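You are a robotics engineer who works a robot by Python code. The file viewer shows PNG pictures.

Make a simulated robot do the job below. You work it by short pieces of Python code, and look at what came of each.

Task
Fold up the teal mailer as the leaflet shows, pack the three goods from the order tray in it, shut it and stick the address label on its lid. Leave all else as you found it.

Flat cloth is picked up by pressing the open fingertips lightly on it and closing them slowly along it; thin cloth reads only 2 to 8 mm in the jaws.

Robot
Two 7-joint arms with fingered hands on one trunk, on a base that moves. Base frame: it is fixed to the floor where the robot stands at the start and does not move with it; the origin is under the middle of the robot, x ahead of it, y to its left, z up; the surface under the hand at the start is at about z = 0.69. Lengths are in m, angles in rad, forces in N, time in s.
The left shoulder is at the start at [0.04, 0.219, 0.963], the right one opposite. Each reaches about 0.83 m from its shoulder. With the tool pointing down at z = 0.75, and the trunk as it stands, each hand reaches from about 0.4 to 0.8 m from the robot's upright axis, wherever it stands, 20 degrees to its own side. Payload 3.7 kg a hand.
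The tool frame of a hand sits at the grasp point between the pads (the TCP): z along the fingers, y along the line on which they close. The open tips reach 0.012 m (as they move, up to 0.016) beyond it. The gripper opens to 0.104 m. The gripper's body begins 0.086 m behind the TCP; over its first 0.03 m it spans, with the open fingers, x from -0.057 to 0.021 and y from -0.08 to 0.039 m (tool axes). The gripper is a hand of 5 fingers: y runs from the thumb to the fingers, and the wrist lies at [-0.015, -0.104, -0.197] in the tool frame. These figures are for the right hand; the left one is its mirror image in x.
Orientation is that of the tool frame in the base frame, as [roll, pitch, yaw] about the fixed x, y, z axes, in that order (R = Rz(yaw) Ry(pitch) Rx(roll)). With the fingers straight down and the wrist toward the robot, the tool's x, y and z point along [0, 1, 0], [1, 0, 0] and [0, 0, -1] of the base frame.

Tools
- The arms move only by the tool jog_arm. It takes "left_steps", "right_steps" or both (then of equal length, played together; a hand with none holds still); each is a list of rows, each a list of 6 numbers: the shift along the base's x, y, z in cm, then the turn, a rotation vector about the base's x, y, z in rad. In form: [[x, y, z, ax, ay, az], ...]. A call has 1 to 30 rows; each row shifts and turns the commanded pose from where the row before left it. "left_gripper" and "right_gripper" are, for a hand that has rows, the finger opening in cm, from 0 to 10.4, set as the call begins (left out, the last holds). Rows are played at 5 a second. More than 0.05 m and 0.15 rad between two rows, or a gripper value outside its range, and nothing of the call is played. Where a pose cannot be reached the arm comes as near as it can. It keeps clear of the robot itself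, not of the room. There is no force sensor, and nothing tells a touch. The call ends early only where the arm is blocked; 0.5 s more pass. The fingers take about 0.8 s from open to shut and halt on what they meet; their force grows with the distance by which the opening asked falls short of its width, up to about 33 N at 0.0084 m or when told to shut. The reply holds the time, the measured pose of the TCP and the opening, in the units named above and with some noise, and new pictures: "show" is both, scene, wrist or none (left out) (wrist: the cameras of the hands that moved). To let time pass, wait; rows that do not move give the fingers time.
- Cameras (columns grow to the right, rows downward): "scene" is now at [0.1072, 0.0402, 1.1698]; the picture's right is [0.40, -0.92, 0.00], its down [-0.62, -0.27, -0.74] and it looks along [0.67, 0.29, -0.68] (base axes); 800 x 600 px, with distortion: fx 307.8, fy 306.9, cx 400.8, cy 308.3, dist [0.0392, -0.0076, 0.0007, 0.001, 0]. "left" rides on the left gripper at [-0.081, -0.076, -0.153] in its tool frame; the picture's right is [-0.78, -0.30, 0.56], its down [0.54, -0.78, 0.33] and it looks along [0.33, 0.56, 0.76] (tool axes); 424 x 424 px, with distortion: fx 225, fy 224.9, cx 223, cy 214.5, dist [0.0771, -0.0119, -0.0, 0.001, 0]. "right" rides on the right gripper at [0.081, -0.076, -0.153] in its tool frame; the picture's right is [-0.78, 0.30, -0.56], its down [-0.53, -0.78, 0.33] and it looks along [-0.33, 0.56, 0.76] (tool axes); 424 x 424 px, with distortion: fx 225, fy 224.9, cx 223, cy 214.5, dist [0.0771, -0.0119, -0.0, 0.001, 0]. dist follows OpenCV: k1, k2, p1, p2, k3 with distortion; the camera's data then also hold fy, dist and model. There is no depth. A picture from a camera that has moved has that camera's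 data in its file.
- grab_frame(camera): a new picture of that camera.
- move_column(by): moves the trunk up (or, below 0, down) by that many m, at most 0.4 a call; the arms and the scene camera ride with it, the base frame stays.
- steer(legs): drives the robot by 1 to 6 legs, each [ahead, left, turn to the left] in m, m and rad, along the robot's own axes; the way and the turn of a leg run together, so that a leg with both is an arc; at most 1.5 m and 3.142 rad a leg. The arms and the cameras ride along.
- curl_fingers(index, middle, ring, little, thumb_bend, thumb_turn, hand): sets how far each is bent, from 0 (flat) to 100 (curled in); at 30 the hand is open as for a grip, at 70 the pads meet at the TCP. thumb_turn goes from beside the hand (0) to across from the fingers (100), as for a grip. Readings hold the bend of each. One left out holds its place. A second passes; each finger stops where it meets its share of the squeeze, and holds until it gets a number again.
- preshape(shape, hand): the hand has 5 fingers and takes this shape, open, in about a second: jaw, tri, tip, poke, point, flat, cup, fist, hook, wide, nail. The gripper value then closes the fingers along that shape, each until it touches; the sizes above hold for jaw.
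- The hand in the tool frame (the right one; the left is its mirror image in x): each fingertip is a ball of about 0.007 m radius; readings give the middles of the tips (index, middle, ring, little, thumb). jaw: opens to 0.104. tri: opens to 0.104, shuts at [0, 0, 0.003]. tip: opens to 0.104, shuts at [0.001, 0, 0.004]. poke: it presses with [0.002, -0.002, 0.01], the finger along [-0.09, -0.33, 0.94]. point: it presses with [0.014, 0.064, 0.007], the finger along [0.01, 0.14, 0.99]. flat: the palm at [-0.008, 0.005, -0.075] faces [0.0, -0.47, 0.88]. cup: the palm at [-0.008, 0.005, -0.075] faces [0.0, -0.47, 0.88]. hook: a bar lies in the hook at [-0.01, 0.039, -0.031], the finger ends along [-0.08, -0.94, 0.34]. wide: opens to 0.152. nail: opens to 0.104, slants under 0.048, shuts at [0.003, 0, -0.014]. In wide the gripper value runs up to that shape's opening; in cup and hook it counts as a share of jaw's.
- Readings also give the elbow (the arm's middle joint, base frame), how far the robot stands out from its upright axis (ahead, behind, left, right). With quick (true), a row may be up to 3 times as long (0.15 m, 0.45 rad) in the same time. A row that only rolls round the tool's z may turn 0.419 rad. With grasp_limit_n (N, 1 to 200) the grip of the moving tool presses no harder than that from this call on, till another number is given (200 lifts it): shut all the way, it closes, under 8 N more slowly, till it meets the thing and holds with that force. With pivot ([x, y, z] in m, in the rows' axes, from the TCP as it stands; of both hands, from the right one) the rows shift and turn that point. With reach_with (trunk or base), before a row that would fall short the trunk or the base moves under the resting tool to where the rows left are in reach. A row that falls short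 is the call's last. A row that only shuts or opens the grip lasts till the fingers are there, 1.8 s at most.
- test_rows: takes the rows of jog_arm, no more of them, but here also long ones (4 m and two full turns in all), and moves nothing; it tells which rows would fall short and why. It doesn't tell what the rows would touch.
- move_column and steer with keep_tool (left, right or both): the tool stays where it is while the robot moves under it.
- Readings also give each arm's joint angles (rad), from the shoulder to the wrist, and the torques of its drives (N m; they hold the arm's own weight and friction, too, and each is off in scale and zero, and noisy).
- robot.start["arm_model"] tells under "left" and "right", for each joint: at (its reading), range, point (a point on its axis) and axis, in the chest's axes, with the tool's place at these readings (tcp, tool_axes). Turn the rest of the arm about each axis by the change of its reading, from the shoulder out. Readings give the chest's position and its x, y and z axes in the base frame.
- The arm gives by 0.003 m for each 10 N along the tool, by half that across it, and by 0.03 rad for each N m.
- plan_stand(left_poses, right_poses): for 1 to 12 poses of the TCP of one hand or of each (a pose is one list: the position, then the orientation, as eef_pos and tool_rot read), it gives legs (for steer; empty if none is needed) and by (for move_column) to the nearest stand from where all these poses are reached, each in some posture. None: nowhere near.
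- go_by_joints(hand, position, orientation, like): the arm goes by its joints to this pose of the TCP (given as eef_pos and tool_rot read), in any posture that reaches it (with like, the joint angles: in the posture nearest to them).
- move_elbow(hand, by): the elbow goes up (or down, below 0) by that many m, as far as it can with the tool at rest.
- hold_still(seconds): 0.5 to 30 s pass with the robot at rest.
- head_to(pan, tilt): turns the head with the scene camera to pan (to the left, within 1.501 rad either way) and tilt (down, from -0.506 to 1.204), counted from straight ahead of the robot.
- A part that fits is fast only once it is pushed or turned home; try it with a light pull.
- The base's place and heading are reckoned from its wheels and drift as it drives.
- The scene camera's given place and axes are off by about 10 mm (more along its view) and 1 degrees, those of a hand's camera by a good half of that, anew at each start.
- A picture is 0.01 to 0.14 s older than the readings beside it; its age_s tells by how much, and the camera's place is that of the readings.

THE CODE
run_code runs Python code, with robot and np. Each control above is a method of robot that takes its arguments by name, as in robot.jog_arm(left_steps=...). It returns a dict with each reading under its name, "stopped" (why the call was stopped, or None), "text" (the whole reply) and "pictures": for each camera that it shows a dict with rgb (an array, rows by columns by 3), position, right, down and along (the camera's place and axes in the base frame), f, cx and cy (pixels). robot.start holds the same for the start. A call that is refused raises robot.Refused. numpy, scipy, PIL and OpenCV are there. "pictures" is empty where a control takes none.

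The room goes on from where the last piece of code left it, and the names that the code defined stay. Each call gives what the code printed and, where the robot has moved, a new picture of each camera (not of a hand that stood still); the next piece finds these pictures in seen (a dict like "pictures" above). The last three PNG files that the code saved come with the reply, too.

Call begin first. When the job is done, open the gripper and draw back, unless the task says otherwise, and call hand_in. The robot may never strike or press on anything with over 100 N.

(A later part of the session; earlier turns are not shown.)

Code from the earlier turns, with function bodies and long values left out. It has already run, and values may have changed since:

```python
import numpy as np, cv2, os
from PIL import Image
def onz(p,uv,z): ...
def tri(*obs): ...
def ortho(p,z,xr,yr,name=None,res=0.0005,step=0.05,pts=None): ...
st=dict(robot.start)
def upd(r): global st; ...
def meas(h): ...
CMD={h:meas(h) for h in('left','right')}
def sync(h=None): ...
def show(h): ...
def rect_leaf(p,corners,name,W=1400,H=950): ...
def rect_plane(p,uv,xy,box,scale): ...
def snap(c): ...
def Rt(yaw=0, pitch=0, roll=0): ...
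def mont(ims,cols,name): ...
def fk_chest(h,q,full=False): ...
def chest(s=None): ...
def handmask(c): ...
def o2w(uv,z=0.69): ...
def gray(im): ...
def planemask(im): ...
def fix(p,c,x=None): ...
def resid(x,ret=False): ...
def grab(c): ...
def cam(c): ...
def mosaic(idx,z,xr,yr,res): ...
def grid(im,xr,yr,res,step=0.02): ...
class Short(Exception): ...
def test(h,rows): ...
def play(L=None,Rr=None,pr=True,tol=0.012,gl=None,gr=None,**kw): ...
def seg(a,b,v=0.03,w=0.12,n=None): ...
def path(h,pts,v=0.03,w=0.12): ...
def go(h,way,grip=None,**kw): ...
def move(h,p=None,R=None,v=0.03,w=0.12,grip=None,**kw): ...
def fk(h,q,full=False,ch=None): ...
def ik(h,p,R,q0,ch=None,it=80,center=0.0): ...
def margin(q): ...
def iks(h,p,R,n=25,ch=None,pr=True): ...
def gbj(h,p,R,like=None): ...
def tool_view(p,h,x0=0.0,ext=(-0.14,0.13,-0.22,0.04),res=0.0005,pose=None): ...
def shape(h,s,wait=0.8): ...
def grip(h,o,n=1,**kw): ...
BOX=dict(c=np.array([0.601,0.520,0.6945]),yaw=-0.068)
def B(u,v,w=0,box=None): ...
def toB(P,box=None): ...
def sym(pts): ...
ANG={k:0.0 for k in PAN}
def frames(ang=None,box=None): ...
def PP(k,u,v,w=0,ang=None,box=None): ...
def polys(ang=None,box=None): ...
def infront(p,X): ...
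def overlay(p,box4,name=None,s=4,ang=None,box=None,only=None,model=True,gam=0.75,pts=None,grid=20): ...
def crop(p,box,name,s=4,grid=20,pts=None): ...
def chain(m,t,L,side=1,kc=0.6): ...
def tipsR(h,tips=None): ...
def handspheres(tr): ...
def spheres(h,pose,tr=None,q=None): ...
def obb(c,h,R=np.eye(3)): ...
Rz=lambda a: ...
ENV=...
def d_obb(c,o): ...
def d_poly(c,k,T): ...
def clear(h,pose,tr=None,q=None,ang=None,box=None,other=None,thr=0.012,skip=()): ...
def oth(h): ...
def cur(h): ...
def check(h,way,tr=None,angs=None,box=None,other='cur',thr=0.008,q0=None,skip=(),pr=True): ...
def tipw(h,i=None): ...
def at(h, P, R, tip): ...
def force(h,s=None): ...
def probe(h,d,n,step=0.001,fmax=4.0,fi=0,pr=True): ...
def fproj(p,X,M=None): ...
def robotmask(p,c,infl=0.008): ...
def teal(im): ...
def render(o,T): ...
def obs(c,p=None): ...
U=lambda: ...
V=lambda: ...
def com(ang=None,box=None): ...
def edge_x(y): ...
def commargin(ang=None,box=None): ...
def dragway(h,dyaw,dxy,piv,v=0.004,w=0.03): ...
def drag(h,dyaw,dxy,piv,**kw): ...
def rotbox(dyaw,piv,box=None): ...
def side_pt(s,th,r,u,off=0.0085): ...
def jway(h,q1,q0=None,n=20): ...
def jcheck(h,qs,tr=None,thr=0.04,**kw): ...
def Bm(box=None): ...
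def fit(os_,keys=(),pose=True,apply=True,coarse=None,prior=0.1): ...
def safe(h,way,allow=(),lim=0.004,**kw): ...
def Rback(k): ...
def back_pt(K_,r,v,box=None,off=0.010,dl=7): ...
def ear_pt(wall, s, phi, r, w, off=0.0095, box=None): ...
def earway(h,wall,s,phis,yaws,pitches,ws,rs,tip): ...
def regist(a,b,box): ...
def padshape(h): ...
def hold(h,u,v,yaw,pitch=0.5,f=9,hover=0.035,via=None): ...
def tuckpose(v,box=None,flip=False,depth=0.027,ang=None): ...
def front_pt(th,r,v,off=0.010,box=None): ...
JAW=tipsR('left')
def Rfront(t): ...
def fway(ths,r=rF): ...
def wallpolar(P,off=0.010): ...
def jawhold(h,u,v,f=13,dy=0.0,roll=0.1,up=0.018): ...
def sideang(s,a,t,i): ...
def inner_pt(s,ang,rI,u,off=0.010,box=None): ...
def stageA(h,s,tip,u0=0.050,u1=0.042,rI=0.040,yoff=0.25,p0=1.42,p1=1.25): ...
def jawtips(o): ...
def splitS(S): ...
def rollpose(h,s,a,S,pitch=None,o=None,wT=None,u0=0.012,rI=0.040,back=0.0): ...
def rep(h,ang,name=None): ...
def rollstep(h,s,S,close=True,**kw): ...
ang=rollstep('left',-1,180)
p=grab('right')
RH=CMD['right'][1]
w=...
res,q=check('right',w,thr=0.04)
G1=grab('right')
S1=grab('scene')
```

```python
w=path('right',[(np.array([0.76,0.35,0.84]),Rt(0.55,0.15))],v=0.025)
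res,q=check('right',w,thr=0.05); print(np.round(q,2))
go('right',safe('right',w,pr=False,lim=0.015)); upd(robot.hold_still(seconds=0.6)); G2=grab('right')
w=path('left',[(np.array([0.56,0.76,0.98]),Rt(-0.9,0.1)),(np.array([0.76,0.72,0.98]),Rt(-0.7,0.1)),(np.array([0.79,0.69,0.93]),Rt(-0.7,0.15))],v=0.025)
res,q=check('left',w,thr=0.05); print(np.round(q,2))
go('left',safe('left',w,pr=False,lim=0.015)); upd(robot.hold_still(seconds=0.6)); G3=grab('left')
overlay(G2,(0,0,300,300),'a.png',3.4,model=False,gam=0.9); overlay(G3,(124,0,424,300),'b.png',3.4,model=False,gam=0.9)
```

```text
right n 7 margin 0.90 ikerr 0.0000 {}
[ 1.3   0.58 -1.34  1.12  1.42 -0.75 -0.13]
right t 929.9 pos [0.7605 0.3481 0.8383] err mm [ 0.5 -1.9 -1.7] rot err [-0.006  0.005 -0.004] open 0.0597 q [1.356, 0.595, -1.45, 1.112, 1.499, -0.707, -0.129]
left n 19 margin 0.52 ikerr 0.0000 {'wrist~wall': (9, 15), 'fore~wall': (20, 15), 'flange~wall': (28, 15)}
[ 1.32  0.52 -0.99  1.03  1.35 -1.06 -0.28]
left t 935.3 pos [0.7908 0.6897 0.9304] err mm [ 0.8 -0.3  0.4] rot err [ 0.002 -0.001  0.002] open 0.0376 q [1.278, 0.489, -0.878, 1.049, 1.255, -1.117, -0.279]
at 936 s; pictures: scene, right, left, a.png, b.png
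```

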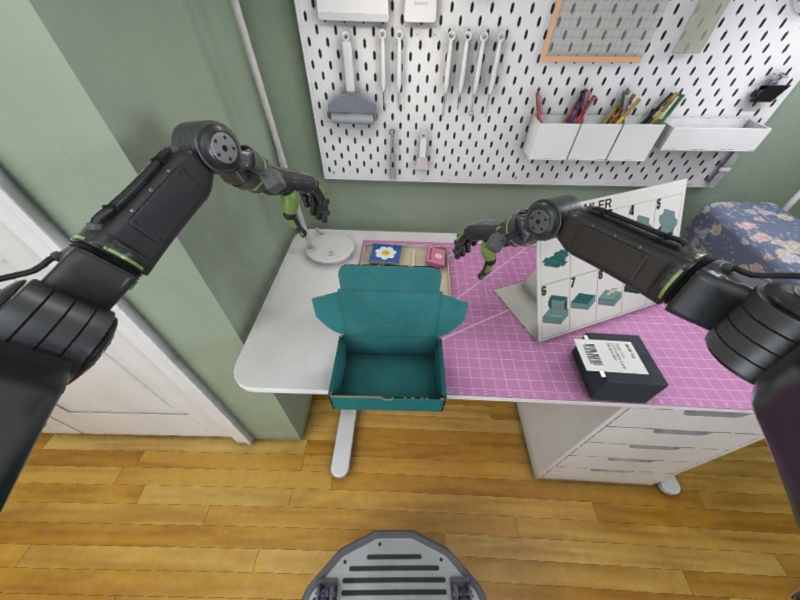

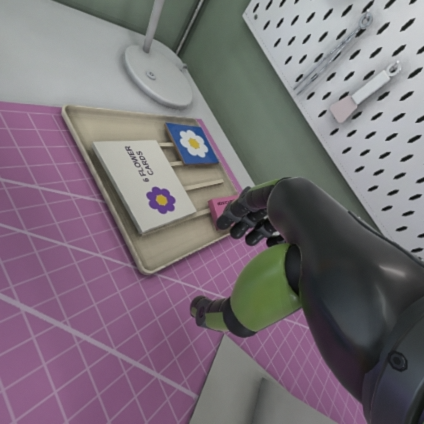

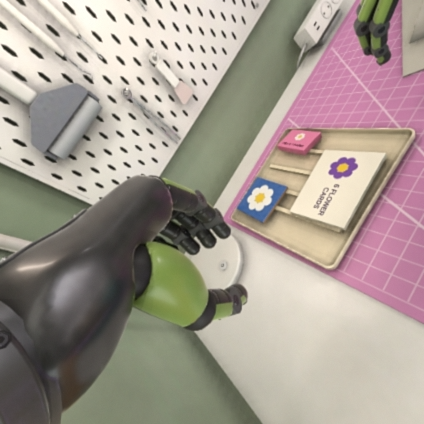

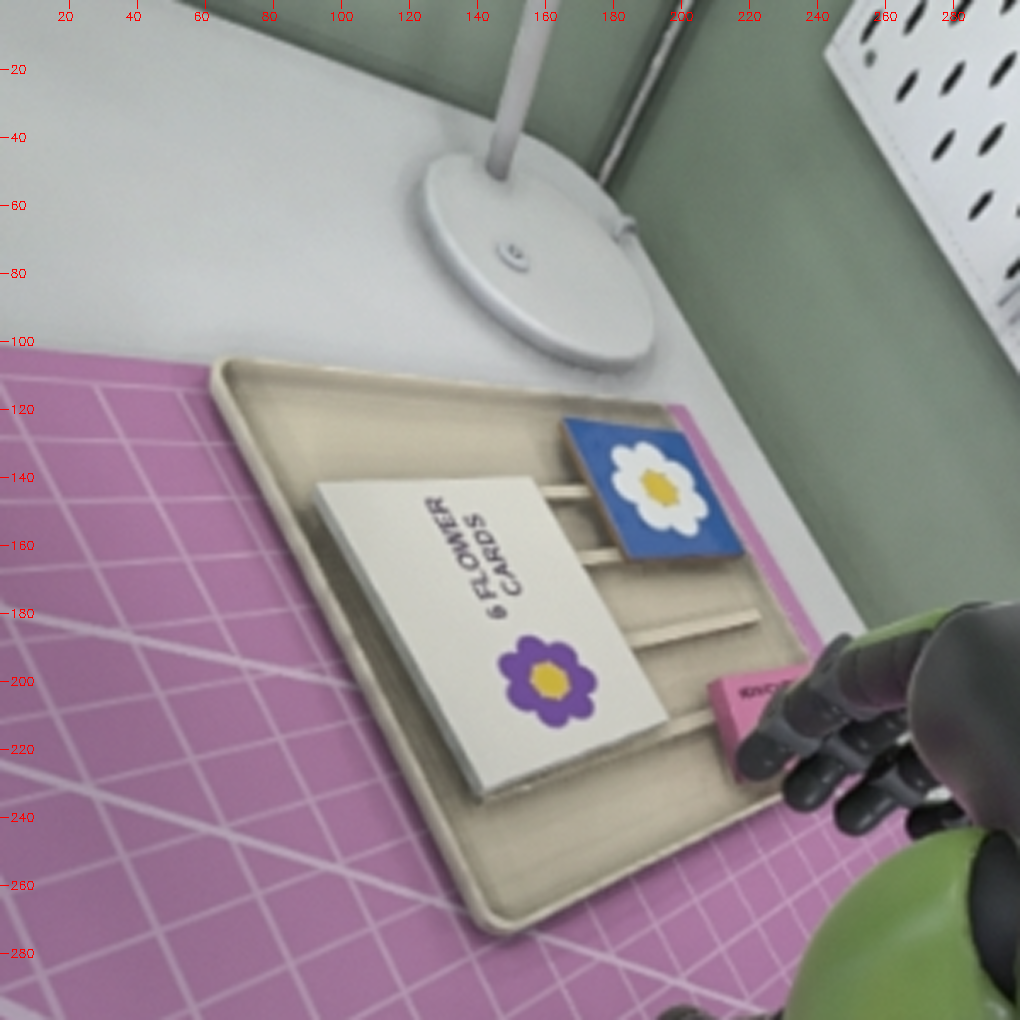

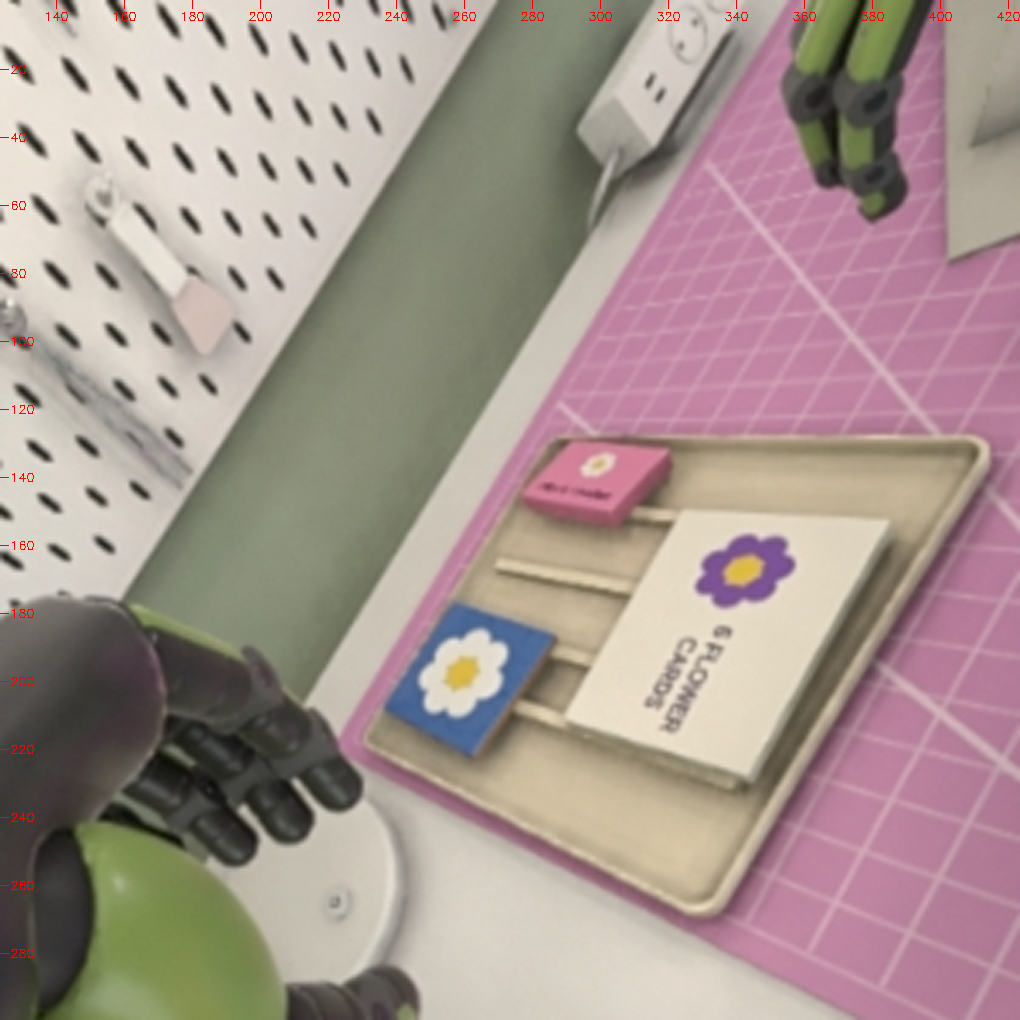

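```python
def px(xy,s,x0=0,y0=0): return (xy[0]/s+x0-0.5,xy[1]/s+y0-0.5)
D={'cards':[[(81,431),(316,482),(752,778)],[(208,363),(531,477),(565,722)],[(345,489),(668,718),(682,510)],[(254,572),(484,793),(889,520)]],
   'blue':[[(212,306),(565,418),(470,756)],[(297,275),(684,429),(384,709)],[(364,350),(746,554),(454,602)],[(291,391),(630,559),(557,633)]],
   'pink':[[(368,450),(720,678),(613,513)],[(426,417),None,(524,498)],[(456,462),None,(570,443)],[(402,503),None,(670,449)]],
   'rib':[[(385,392),(756,613),(498,563)]],
   'tray':[[(285,630),(495,932),(988,443)],[None,(215,362),(712,910)],[(467,458),None,(550,440)],[(278,255),None,(364,738)]]}
GD={}
for k,v in D.items():
    P=[]
    for a,b,c in v:
        o=[(G,px(x,s,x0)) for G,x,s,x0 in((G1,a,2.4,0),(G2,b,3.4,0),(G3,c,3.4,124)) if x is not None]
        X,e=tri(*o); P.append(X); print(k,np.round(X,4),np.round(np.array(e)*1000,1))
    P=np.array(P); GD[k]=P
    if len(P)==4 and k!='tray':
        ex=(P[1]-P[0]+P[2]-P[3])/2; ey=(P[0]-P[3]+P[1]-P[2])/2
        print(' centre',np.round(P.mean(0),4),'dx %.4f dy %.4f'%(np.linalg.norm(ex),np.linalg.norm(ey)),'yaw %.3f %.3f'%(np.arctan2(ex[1],ex[0]),np.arctan2(ey[1],ey[0])-np.pi/2))
print('foot tip',onz(S1,[(339,476)],0.03),'drawer corner',onz(S1,[(536,478)],0.0))
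for z in(0.2,0.25,0.3): print('base front',z,onz(S1,[(393,530),(302,600),(486,600)],z))
def safe(h,way,allow=(),lim=0.004,**kw):
    kw['thr']=max(kw.get('thr',0.008),lim)
    res,q=check(h,way,**kw)
    bad={k:round(d*1000) for k,(d,i) in res.items() if d<lim and not any(all(t in k for t in a.split('*')) for a in allow)}
    if bad: raise Short('collision predicted %s'%bad)
    return way
w=path('left',[(np.array([0.76,0.67,1.02]),Rt(-0.6,0.1)),(np.array([0.62,0.72,1.03]),Rt(-0.6,0.05)),(np.array([0.52,0.76,0.97]),Rt(-0.9,0.05))],v=0.025)
go('left',safe('left',w,lim=0.012,thr=0.04))
```

```text
cards [0.7949 0.5614 0.713 ] [0.8 0.1 0.8]
cards [0.8947 0.5541 0.7123] [1.1 0.3 1. ]
cards [0.883  0.4146 0.7141] [0.8 1.2 1.1]
cards [0.7847 0.4204 0.7112] [0.5 1.1 1.4]
 centre [0.8393 0.4876 0.7127] dx 0.0993 dy 0.1407 yaw -0.066 -0.078
blue [0.9413 0.5882 0.7111] [1.  0.2 1.1]
blue [1.0244 0.5735 0.7135] [0.9 1.  0.9]
blue [1.0122 0.4869 0.7118] [1.4 1.2 0.6]
blue [0.9242 0.5006 0.712 ] [0.7 1.2 0.7]
 centre [0.9755 0.5373 0.7121] dx 0.0867 dy 0.0884 yaw -0.164 -0.167
pink [0.9213 0.4214 0.7214] [1.5 0.8 0.8]
pink [0.9962 0.4043 0.7169] [1.2 1.2]
pink [0.987  0.3537 0.7089] [0.5 0.5]
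pink [0.9089 0.3696 0.7134] [1.1 1.1]
 centre [0.9533 0.3873 0.7152] dx 0.0784 dy 0.0530 yaw -0.212 -0.209
rib [0.9967 0.4499 0.7055] [1.2 1.5 1.6]
tray [0.7637 0.3742 0.7049] [1.4 1.7 0.8]
tray [0.7911 0.6236 0.7056] [0.4 0.4]
tray [1.0052 0.3473 0.7057] [2.5 2.5]
tray [1.031  0.5966 0.7092] [0.5 0.5]
foot tip [[0.5445 0.7306 0.03  ]] drawer corner [[ 0.5094 -0.0021  0.    ]]
base front 0.2 [[0.3539 0.5409 0.2   ]
 [0.2274 0.7751 0.2   ]
 [0.2005 0.3116 0.2   ]]
base front 0.25 [[0.3476 0.5411 0.25  ]
 [0.227  0.7646 0.25  ]
 [0.2013 0.3224 0.25  ]]
base front 0.3 [[0.3414 0.5414 0.3   ]
 [0.2265 0.7541 0.3   ]
 [0.2021 0.3332 0.3   ]]
left n 15 margin 0.38 ikerr 0.0000 {'fore~wall': (36, 0), 'wrist~wall': (37, 0)}
left t 939.5 pos [0.5178 0.7621 0.97  ] err mm [-2.2  2.1  0. ] rot err [ 0.004 -0.003  0.005] open 0.0374 q [0.967, 1.218, -0.646, 2.147, 1.588, -1.276, -0.007]
at 940 s; pictures: scene, left
```

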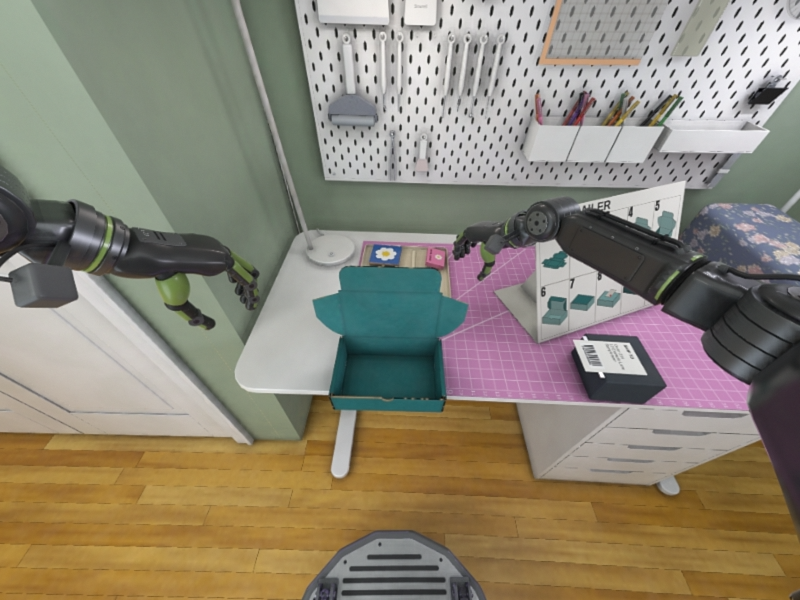

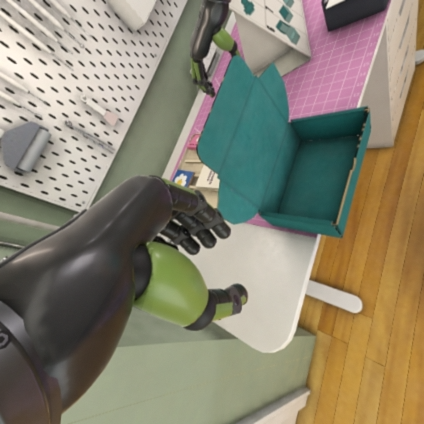

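```python
pts=np.r_[GD['cards'],GD['blue'],GD['pink']]
a=ortho(G2,0.705,(0.75,1.05),(0.33,0.64),None,res=0.0005,pts=pts); b=ortho(G3,0.705,(0.75,1.05),(0.33,0.64),None,res=0.0005,pts=pts)
Image.fromarray(np.hstack([a,b])).save('a.png')
move('left',np.array([0.48,0.74,0.95]),Rt(-1.5,0.0),v=0.025)
shape('left','wide'); print(np.array(st['left_fingertips']),st['left_opening'],st['left_bend'])
p=grab('scene'); i1=overlay(p,(60,230,340,440),None,2.2,model=False,pts=tipw('left'))
grip('left',14.0,3,grasp_limit_n=12); print(np.array(st['left_fingertips']),st['left_opening'],st['left_bend'])
p=grab('scene'); i2=overlay(p,(60,230,340,440),None,2.2,model=False,pts=tipw('left'))
grip('left',10.0,3); print(np.array(st['left_fingertips']),st['left_opening'],st['left_bend'])
p=grab('scene'); i3=overlay(p,(60,230,340,440),None,2.2,model=False,pts=tipw('left'))
Image.fromarray(np.vstack([np.hstack([i1,i2]),np.hstack([i3,i3*0])])).save('b.png')
```

```text
left t 941.2 pos [0.4789 0.7409 0.9499] err mm [-1.1  0.9 -0.1] rot err [ 0.004 -0.004  0.001] open 0.0374 q [0.979, 1.107, -0.686, 2.063, 1.852, -1.447, -0.569]
[[-0.0065  0.0829 -0.0136]
 [ 0.011   0.0832 -0.0135]
 [ 0.0279  0.0845 -0.0166]
 [ 0.0451  0.0771 -0.0359]
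 [ 0.0007 -0.0844 -0.0149]] 0.1509 [14.0, 16.0, 13.0, 0.0, 0.0, 100.0]
[[-0.0051  0.0761 -0.0091]
 [ 0.0113  0.0758 -0.0085]
 [ 0.0281  0.0779 -0.0122]
 [ 0.0441  0.0735 -0.0318]
 [-0.0001 -0.0778 -0.0096]] 0.1399 [19.0, 20.0, 17.0, 6.0, 0.0, 100.0]
[[-0.006   0.0559  0.0035]
 [ 0.0116  0.0567  0.0037]
 [ 0.0272  0.0582  0.0001]
 [ 0.0429  0.0555 -0.0188]
 [-0.0003 -0.058   0.0021]] 0.0982 [32.0, 32.0, 32.0, 31.0, 16.0, 97.0]
at 946 s; pictures: scene, left, a.png, b.png
```

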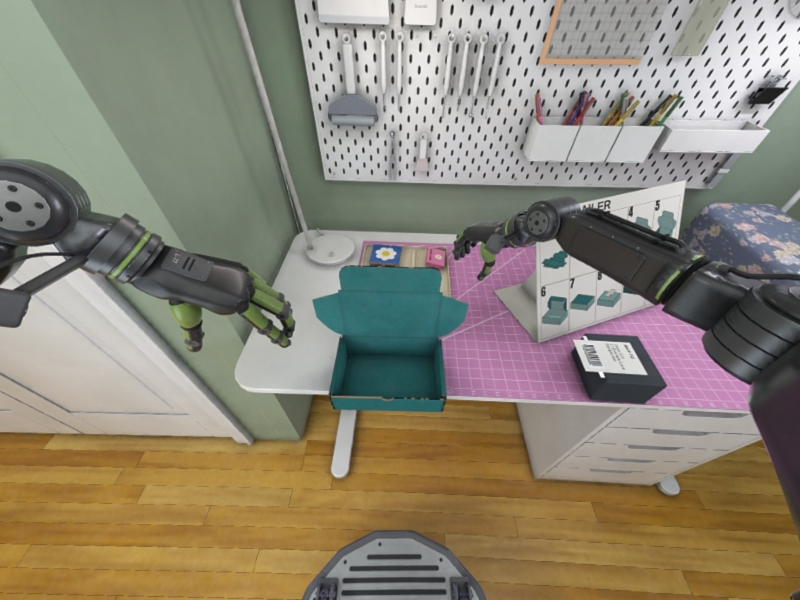

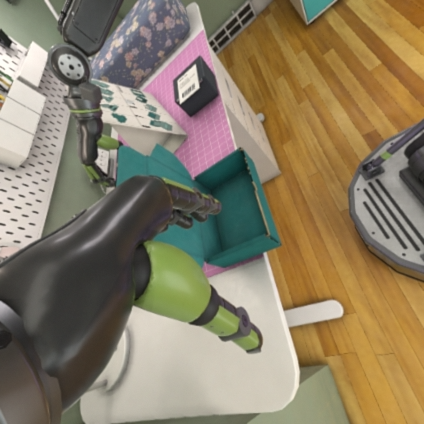

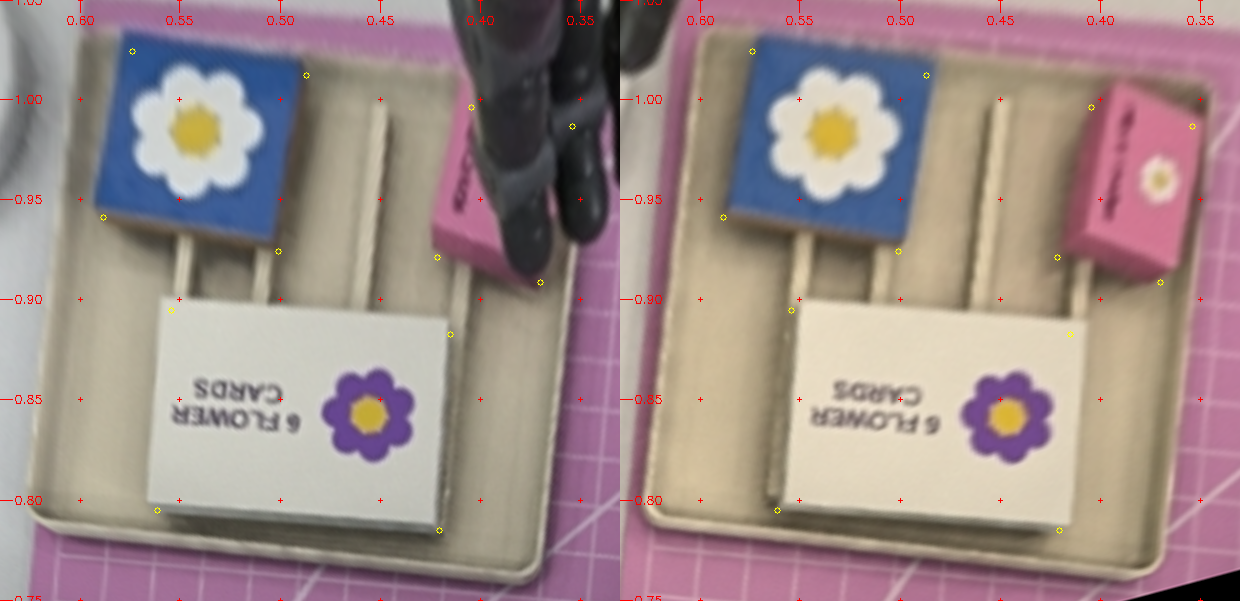

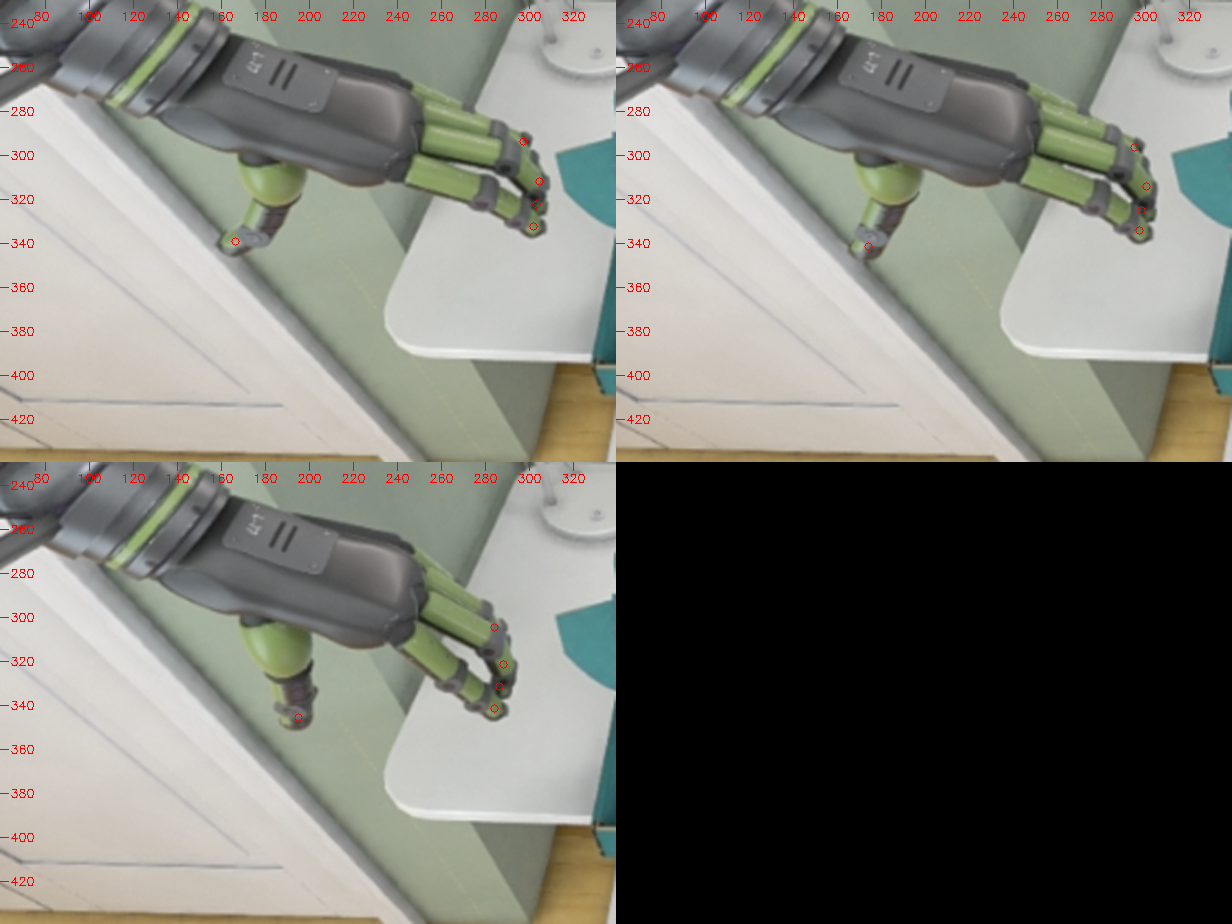

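```python
WID100=tipsR('left')
shape('left','jaw'); grip('left',3,2)
GOOD={'cards':dict(c=np.array([0.8393,0.4876,0.7087]),yaw=-0.072,d=(0.100,0.140,0.008)),
      'blue':dict(c=np.array([0.9755,0.5373,0.7086]),yaw=-0.165,d=(0.088,0.088,0.007)),
      'pink':dict(c=np.array([0.9533,0.3890,0.7075]),yaw=-0.21,d=(0.078,0.053,0.016))}
import contextlib
@contextlib.contextmanager
def standat(x,y,hd,z):
    old=(st['chest position'],st['chest axes']); st['chest position']=[x,y,z]; st['chest axes']=Rz(hd).T.tolist()
    try: yield
    finally: st['chest position'],st['chest axes']=old
ENV['pegboard']=(np.array([1.17,0.2,1.3]),np.array([0.03,0.7,0.45]),Rz(-0.078))
ENV['cups']=(np.array([1.07,-0.15,0.95]),np.array([0.06,0.30,0.10]),Rz(-0.078))
def evalstand(x,y,hd,z,bx,pr=False):
    out={}
    yb=bx['yaw']-np.pi
    poses={'pc':(GOOD['cards']['c']+[0,0,0.003],Rt(-0.072)),'pb':(GOOD['blue']['c']+[0,0,0.003],Rt(1.405)),'pp':(GOOD['pink']['c']+[0,0,0.003],Rt(-0.21)),
           'dc':(B(0,0,0.012,bx),Rt(yb)),'db':(B(0,-0.035,0.02,bx),Rt(yb)),'dp':(B(0,0.045,0.025,bx),Rt(yb)),'up':(B(0.01,0,0.12,bx),Rt(yb))}
    with standat(x,y,hd,z):
        for k,ps in poses.items():
            q,e=ik('right',*ps,[1.3,0.6,-1.3,1.3,1.2,-1.0,0.2],it=50,center=0.15)
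            c=clear('right',ps,JAW,q,box=bx,thr=0.06,skip=('desk','tray','goods','base'))
            c={n:d for n,d in c.items() if n.split('~')[0] in('fore','upper','wrist','cam','flange')}
            m=min(c.items(),key=lambda t:t[1]) if c else ('',0.06)
            out[k]=(round(margin(q),2),round(e*1000),m[0],round(m[1]*1000))
            if pr: print(k,np.round(q,2),out[k])
    return out
for (x,y,hd,z) in((0.30,0.42,0.0,1.10),(0.33,0.42,0.0,1.10),(0.30,0.40,0.25,1.10),(0.30,0.38,0.35,1.05)):
    for by in(0.54,0.66):
        print((x,y,hd,z),by,evalstand(x,y,hd,z,dict(c=np.array([0.575+0.078*(by-0.54),by,0.695]),yaw=3.064)))
```

```text
(0.3, 0.42, 0.0, 1.1) 0.54 {'pc': (0.42, 0, 'fore~tuck', 12), 'pb': (0.02, 111, 'fore~tuck', 58), 'pp': (0.42, 0, 'fore~leaf', 24), 'dc': (0.05, 0, 'upper~label', 49), 'db': (0.06, 0, '', 60), 'dp': (0.02, 11, 'upper~label', 37), 'up': (0.1, 0, '', 60)}
(0.3, 0.42, 0.0, 1.1) 0.66 {'pc': (0.42, 0, 'wrist~dL', 46), 'pb': (0.02, 111, '', 60), 'pp': (0.42, 0, 'fore~leaf', 24), 'dc': (0.02, 62, 'fore~SL', 59), 'db': (0.02, 139, 'fore~TL', 41), 'dp': (0.07, 0, '', 60), 'up': (0.02, 102, '', 60)}
(0.33, 0.42, 0.0, 1.1) 0.54 {'pc': (0.45, 0, 'fore~tuck', 19), 'pb': (0.02, 80, '', 60), 'pp': (0.51, 0, 'fore~leaf', 0), 'dc': (0.02, 1, 'upper~label', 39), 'db': (0.02, 4, '', 60), 'dp': (0.02, 26, 'upper~label', 8), 'up': (0.03, 0, '', 60)}
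(0.33, 0.42, 0.0, 1.1) 0.66 {'pc': (0.45, 0, 'fore~leaf', 42), 'pb': (0.02, 80, '', 60), 'pp': (0.51, 0, 'fore~leaf', 0), 'dc': (0.02, 66, 'fore~SL', 51), 'db': (0.02, 142, 'fore~TL', 31), 'dp': (0.04, 0, '', 60), 'up': (0.02, 118, 'fore~tuck', 50)}
(0.3, 0.4, 0.25, 1.1) 0.54 {'pc': (0.55, 0, 'fore~leaf', 21), 'pb': (0.02, 55, '', 60), 'pp': (0.77, 0, 'fore~leaf', -17), 'dc': (0.02, 20, 'fore~dL', 30), 'db': (0.02, 7, 'fore~dL', 19), 'dp': (0.02, 17, 'fore~dL', 38), 'up': (0.19, 0, '', 60)}
(0.3, 0.4, 0.25, 1.1) 0.66 {'pc': (0.55, 0, 'fore~leaf', 21), 'pb': (0.02, 55, '', 60), 'pp': (0.77, 0, 'fore~leaf', -17), 'dc': (0.05, 0, '', 60), 'db': (0.02, 60, 'fore~dL', 58), 'dp': (0.03, 0, '', 60), 'up': (0.02, 25, '', 60)}
(0.3, 0.38, 0.35, 1.05) 0.54 {'pc': (0.45, 0, 'fore~leaf', -15), 'pb': (0.02, 22, '', 60), 'pp': (0.63, 0, 'fore~leaf', -40), 'dc': (0.09, 0, 'fore~tuck', 3), 'db': (0.11, 0, 'fore~tuck', -5), 'dp': (0.1, 0, 'fore~tuck', 24), 'up': (0.2, 0, '', 60)}
(0.3, 0.38, 0.35, 1.05) 0.66 {'pc': (0.45, 0, 'fore~leaf', -15), 'pb': (0.02, 22, '', 60), 'pp': (0.63, 0, 'fore~leaf', -40), 'dc': (0.06, 0, 'fore~dL', 43), 'db': (0.02, 42, 'fore~dL', 37), 'dp': (0.12, 0, 'fore~dL', 59), 'up': (0.02, 14, '', 60)}
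at 950 s; pictures: scene, left
```

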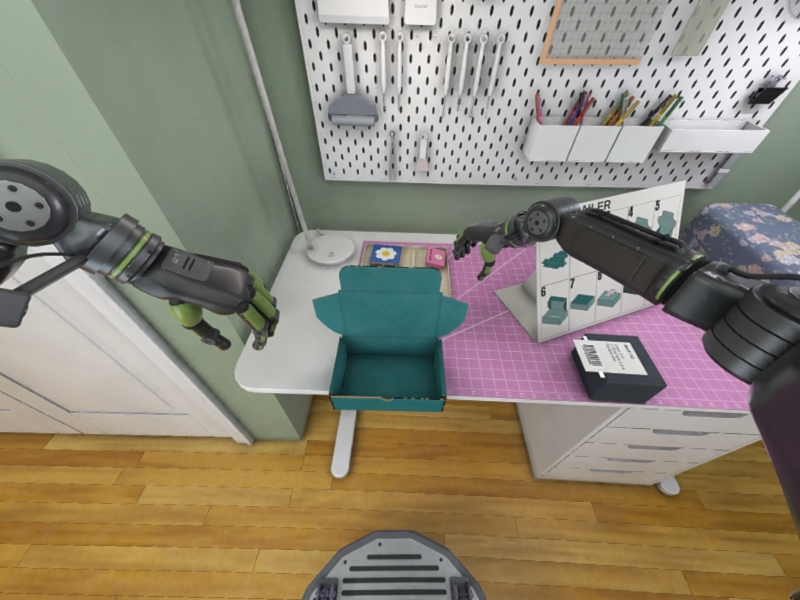

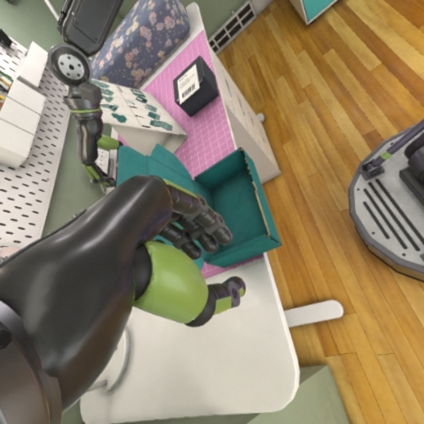

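```python
def evalstand(x,y,hd,z,bx,pr=False):
    out={}
    yb=bx['yaw']-np.pi
    poses={'pc':(GOOD['cards']['c']+[0,0,0.003],Rt(-0.072)),'pb':(GOOD['blue']['c']+[0,0,0.006],Rt(-0.165)),'pp':(GOOD['pink']['c']+[0,0,0.003],Rt(-0.21)),
           'dc':(B(0,0,0.012,bx),Rt(yb)),'db':(B(0,-0.035,0.02,bx),Rt(yb)),'dp':(B(0,0.045,0.025,bx),Rt(yb)),'up':(B(0.01,0,0.10,bx),Rt(yb))}
    with standat(x,y,hd,z):
        for k,ps in poses.items():
            q,e=ik('right',*ps,[1.3,0.6,-1.3,1.3,1.2,-1.0,0.2],it=50,center=0.15)
            c=clear('right',ps,JAW,q,box=bx,thr=0.06,skip=('desk','tray','goods','base'))
            c={n:d for n,d in c.items() if n.split('~')[0] in('fore','upper','wrist','cam','flange')}
            m=min(c.items(),key=lambda t:t[1]) if c else ('',0.06)
            out[k]='%.2f/%d/%s%d'%(margin(q),round(e*1000),m[0],round(m[1]*1000))
            if pr: print(k,np.round(q,2),out[k])
    return out
for byaw in(3.064,3.45):
  bx=dict(c=np.array([0.63,0.70,0.695]),yaw=byaw); print('box yaw',byaw)
  for S_ in((0.10,0.55,-0.05,1.10),(0.22,0.55,0.0,1.05),(0.24,0.58,0.0,1.05),(0.24,0.56,0.2,1.05),(0.22,0.62,0.15,1.02)):
    print(S_,evalstand(*S_,bx))
```

```text
box yaw 3.064
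(0.1, 0.55, -0.05, 1.1) {'pc': '0.02/58/wrist~dL33', 'pb': '0.35/225/60', 'pp': '0.42/184/60', 'dc': '0.06/0/60', 'db': '0.02/80/60', 'dp': '0.25/0/60', 'up': '0.13/0/60'}
(0.22, 0.55, 0.0, 1.05) {'pc': '0.69/0/wrist~dL33', 'pb': '0.02/57/fore~dL34', 'pp': '0.26/0/60', 'dc': '0.24/0/60', 'db': '0.13/0/60', 'dp': '0.30/0/60', 'up': '0.21/0/60'}
(0.24, 0.58, 0.0, 1.05) {'pc': '0.78/0/wrist~dL33', 'pb': '0.02/26/fore~dL40', 'pp': '0.66/0/60', 'dc': '0.27/0/60', 'db': '0.22/0/60', 'dp': '0.26/0/60', 'up': '0.28/0/60'}
(0.24, 0.56, 0.2, 1.05) {'pc': '0.71/0/wrist~dL33', 'pb': '0.55/0/60', 'pp': '0.94/0/fore~leaf46', 'dc': '0.21/0/60', 'db': '0.24/0/60', 'dp': '0.20/0/60', 'up': '0.31/0/60'}
(0.22, 0.62, 0.15, 1.02) {'pc': '0.77/0/wrist~dL33', 'pb': '0.43/0/fore~dL47', 'pp': '0.86/0/60', 'dc': '0.26/0/60', 'db': '0.28/0/60', 'dp': '0.26/0/60', 'up': '0.36/0/60'}
box yaw 3.45
(0.1, 0.55, -0.05, 1.1) {'pc': '0.02/58/cam~dL-4', 'pb': '0.35/225/60', 'pp': '0.42/184/60', 'dc': '0.20/0/60', 'db': '0.10/0/60', 'dp': '0.33/0/60', 'up': '0.27/0/60'}
(0.22, 0.55, 0.0, 1.05) {'pc': '0.69/0/cam~dL-4', 'pb': '0.02/57/fore~dL37', 'pp': '0.26/0/60', 'dc': '0.37/0/60', 'db': '0.26/0/60', 'dp': '0.50/0/60', 'up': '0.36/0/60'}
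(0.24, 0.58, 0.0, 1.05) {'pc': '0.78/0/cam~dL-4', 'pb': '0.02/26/fore~dL41', 'pp': '0.66/0/60', 'dc': '0.46/0/60', 'db': '0.35/0/60', 'dp': '0.51/0/60', 'up': '0.44/0/60'}
(0.24, 0.56, 0.2, 1.05) {'pc': '0.71/0/cam~dL-4', 'pb': '0.55/0/60', 'pp': '0.94/0/fore~leaf46', 'dc': '0.41/0/60', 'db': '0.39/0/60', 'dp': '0.43/0/60', 'up': '0.41/0/60'}
(0.22, 0.62, 0.15, 1.02) {'pc': '0.77/0/cam~dL-4', 'pb': '0.43/0/fore~dL52', 'pp': '0.86/0/60', 'dc': '0.46/0/60', 'db': '0.43/0/60', 'dp': '0.43/0/60', 'up': '0.41/0/60'}
at 950 s; pictures: none, as the robot has not moved
```

```python
w=path('left',[(np.array([0.40,0.88,0.98]),Rt(-0.7,0.0))],v=0.025); go('left',safe('left',w,lim=0.02))
grip('right',4.0,1,grasp_limit_n=8)
def wallpose(s,w=0.04,u=0.018,box=None):
    b=box or BOX; return (B(u,s*0.1048,w,b),Rt(s*np.pi/2+b['yaw']-np.pi))
wp=wallpose(1)
w=path('right',[(np.array([0.72,0.30,0.97]),Rt(0.5,0.05)),(np.array([0.55,0.29,0.95]),Rt(1.0)),(wp[0]+[-0.01,0,0.08],wp[1]),wp],v=0.025)
go('right',safe('right',w,lim=0.006,thr=0.03))
grip('right',0,4,grasp_limit_n=8); print(st['right_opening'],np.round(toB(tipw('right'))*1000,1))
TB=dict(c=np.array([0.62,0.705,0.695]),yaw=3.10)
MB=dict(c=np.array([0.60,0.56,0.695]),yaw=3.07)
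w=path('right',[wallpose(1,0.0415,box=MB),wallpose(1,0.0405,box=TB)],v=0.008)
res,q=check('right',w,thr=0.03,skip=('box',)); print(np.round(q,2))
go('right',w)
BOX.update(TB)
o=obs('scene'); fit([o],[],coarse=True); overlay(o['p'],(220,220,480,420),'a.png',4)
```

```text
left n 7 margin 0.17 ikerr 0.0000 {}
left t 951.5 pos [0.3996 0.8806 0.9815] err mm [-0.4  0.6  1.5] rot err [-0.002 -0.003 -0.004] open 0.0287 q [0.934, 2.103, -0.833, 2.346, 2.152, -0.864, -0.41]
right n 26 margin 0.65 ikerr 0.0000 {'idxT~IL': (13, 24), 'midT~IL': (14, 24), 'idxT~TL': (14, 24), 'ringT~IL': (15, 24), 'midT~TL': (15, 24), 'ringT~TL': (15, 24), 'litT~IL': (16, 25), 'thbT~SL': (17, 25), 'idxT~eFL': (17, 24), 'thbT~TL': (18, 24), 'litT~TL': (18, 24), 'midT~eFL': (18, 25), 'ringT~eKL': (19, 25), 'thbT~eFL': (20, 25), 'idxT~SL': (20, 24), 'midT~SL': (21, 24), 'litT~eKL': (21, 25), 'midT~eKL': (21, 25), 'idx~IL': (22, 25), 'lit~TL': (22, 25), 'lit~IL': (22, 25), 'idx~TL': (22, 24), 'ringT~SL': (22, 24), 'litT~SL': (23, 25), 'ring~IL': (23, 25), 'thbT~IL': (24, 25), 'ringT~eFL': (24, 25), 'ring~TL': (24, 24), 'mid~TL': (25, 24), 'mid~IL': (25, 24), 'thb~SL': (25, 25), 'thb~TL': (25, 25), 'idx~eFL': (26, 25), 'thb~eFL': (27, 25), 'lit~eKL': (28, 25), 'midT~base': (28, 25), 'idxT~base': (28, 25), 'ring~eKL': (28, 25), 'lit~SL': (29, 25), 'idx~SL': (29, 25), 'mid~eFL': (29, 25), 'thbT~eKL': (29, 25)}
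right t 958.5 pos [0.5259 0.439  0.7352] err mm [-1.4  1.4  0.2] rot err [-0.006  0.001 -0.002] open 0.0408 q [1.155, 0.733, -1.543, 1.656, 1.695, -0.852, -0.806]
0.0044 [[ 25.1  95.8  35.6]
 [  9.1  97.   37.5]
 [ -7.1  97.1  40.8]
 [-23.1  98.2  53.6]
 [ 20.1 117.4  38.7]]
right n 26 margin 0.54 ikerr 0.0000 {}
[ 1.05  0.14 -1.24  1.11  1.45 -1.07 -0.81]
right t 966.4 pos [0.5969 0.6022 0.736 ] err mm [-0.8  1.2  0.5] rot err [-0.014  0.004  0.001] open 0.0031 q [1.204, 0.169, -1.517, 1.112, 1.698, -0.918, -0.806]
fit 3460->1872 c [0.6299 0.6988 0.695 ] yaw 3.026 {}
at 966 s; pictures: scene, right, left, a.png
```

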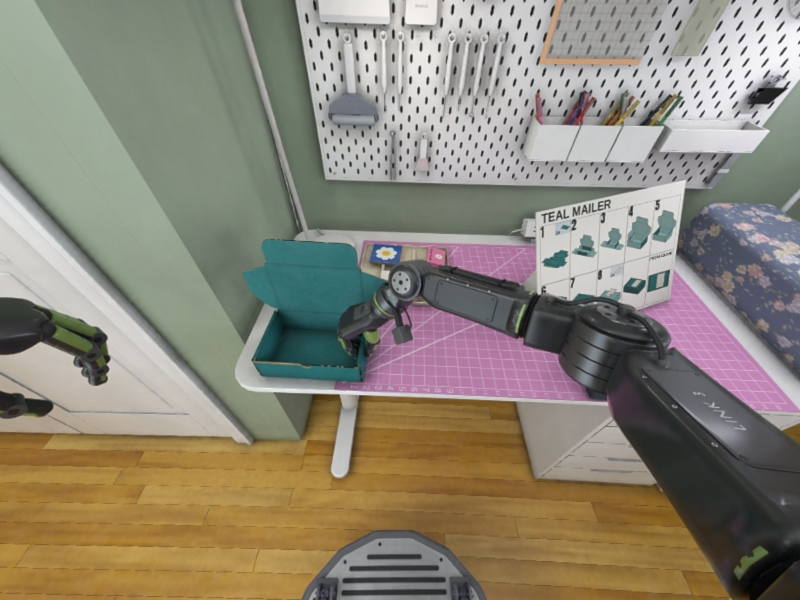

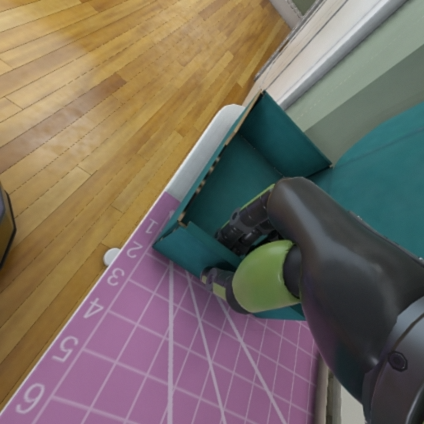

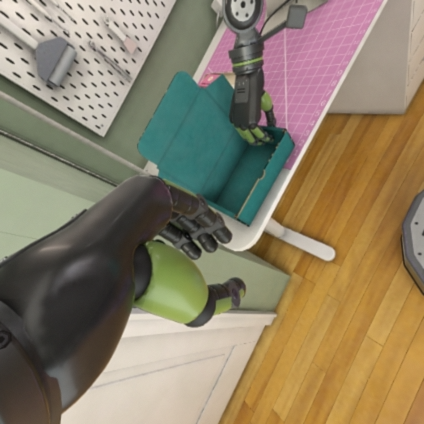

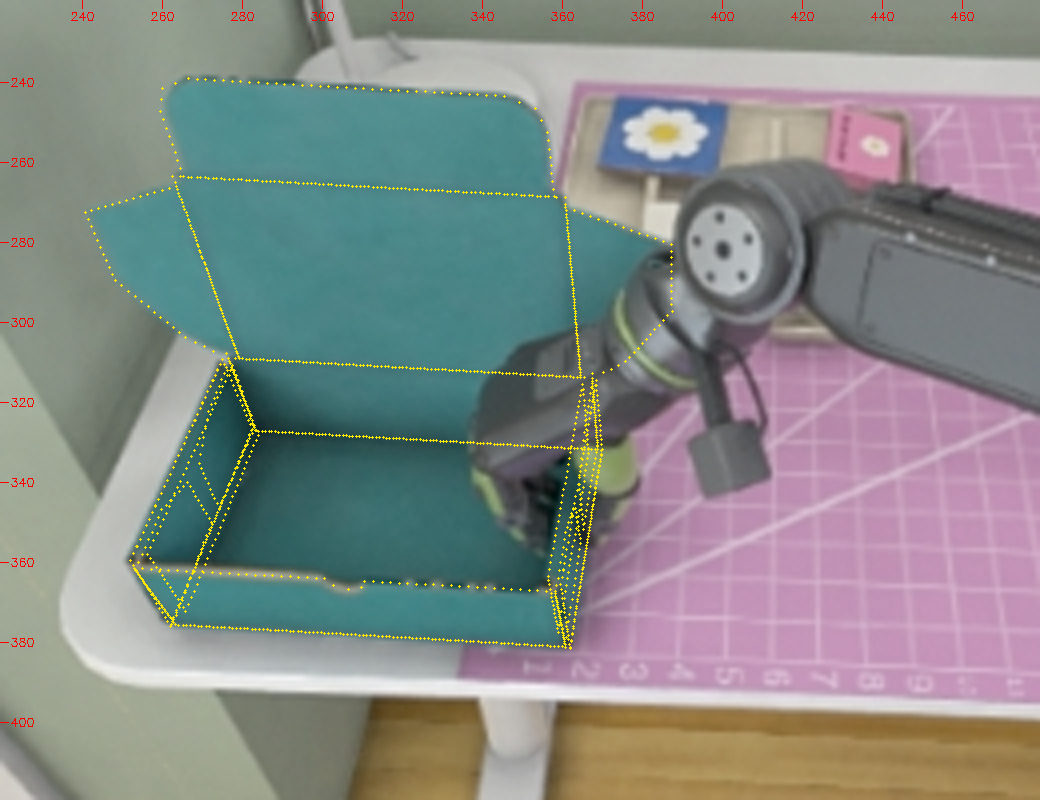

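```python
piv=BOX['c'].copy(); d=0.10; sh=np.array([-0.005,0.004,0])
p,R=CMD['right']; move('right',piv+Rz(d)@(p-piv)+sh,Rz(d)@R,v=0.004,w=0.02,pr=False)
BOX['yaw']+=d; BOX['c']=BOX['c']+sh
grip('right',3.5,3); move('right',CMD['right'][0]+[0,0,0.07],v=0.015,pr=False)
w=path('right',[(np.array([0.53,0.42,0.93]),Rt(0.7)),(np.array([0.52,0.36,0.97]),Rt(0.1))],v=0.025)
go('right',safe('right',w,lim=0.01,thr=0.03))
os_=[obs(c) for c in('scene','left','right')]; fit(os_,[],coarse=True)
S2=os_[0]['p']
w=path('left',[(np.array([0.33,0.93,0.93]),Rt(-0.4,0.0))],v=0.025); res,q=check('left',w,thr=0.1); print(np.round(q,2))
print(st['robot x, y, heading'],st['stands out'],st['trunk travel left (down, up)'],st['chest position'])
```

```text
right n 15 margin 0.26 ikerr 0.0000 {}
right t 974.7 pos [0.5175 0.3592 0.97  ] err mm [-2.5 -0.8  0. ] rot err [ 0.004  0.005 -0.003] open 0.0355 q [1.747, 0.99, -1.511, 2.25, 1.199, -1.391, 1.15]
fit 2183->1909 c [0.6282 0.7033 0.695 ] yaw 3.104 {}
left n 4 margin 0.04 ikerr 0.0000 {}
[ 1.23  2.4  -1.33  2.47  1.96 -0.76 -0.37]
[0.0956, 0.5512, -0.051] [0.496, 0.382, 0.573, 0.536] [-0.34, 0.131] [0.0957, 0.5515, 1.0996]
at 975 s; pictures: scene, right
```

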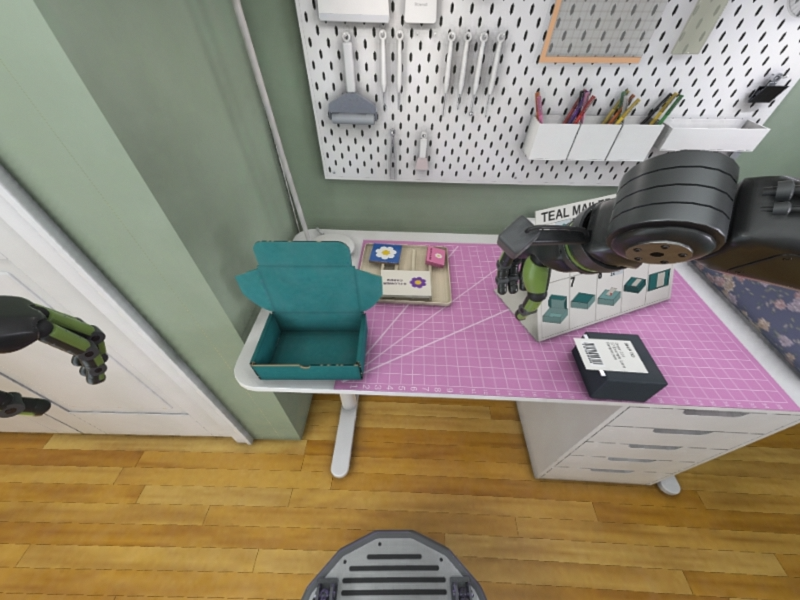

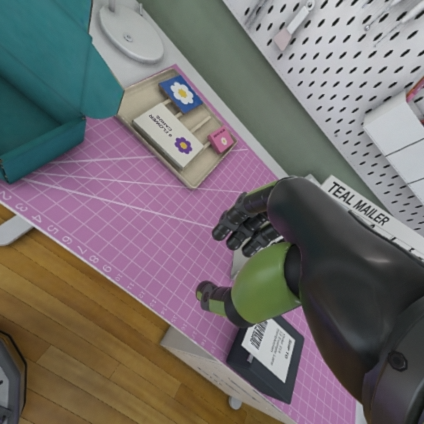

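```python
move('right',np.array([0.50,0.27,1.03]),Rt(0.0),pr=False)
r=upd(robot.steer(legs=[[0.131,0.056,0],[0,0,0.23]])); sync()
r=upd(robot.move_column(by=-0.055)); sync()
print(st['robot x, y, heading'],st['chest position'],CMD['right'][0],CMD['left'][0])
upd(robot.head_to(pan=-0.25,tilt=0.8))
upd(robot.hold_still(seconds=0.6))
os_=[obs(c) for c in('scene','right')]
allp=np.r_[GD['cards'],GD['blue'],GD['pink']]
overlay(os_[0]['p'],(150,150,600,450),'a.png',2.4,pts=allp); overlay(os_[1]['p'],(0,0,300,300),'b.png',3.4,pts=allp)
```

```text
[0.2227, 0.6012, 0.187] [0.2243, 0.5997, 1.0503] [0.6803 0.4169 0.9731] [0.4417 0.9904 0.9277]
at 981 s; pictures: scene, right, left, a.png, b.png
```

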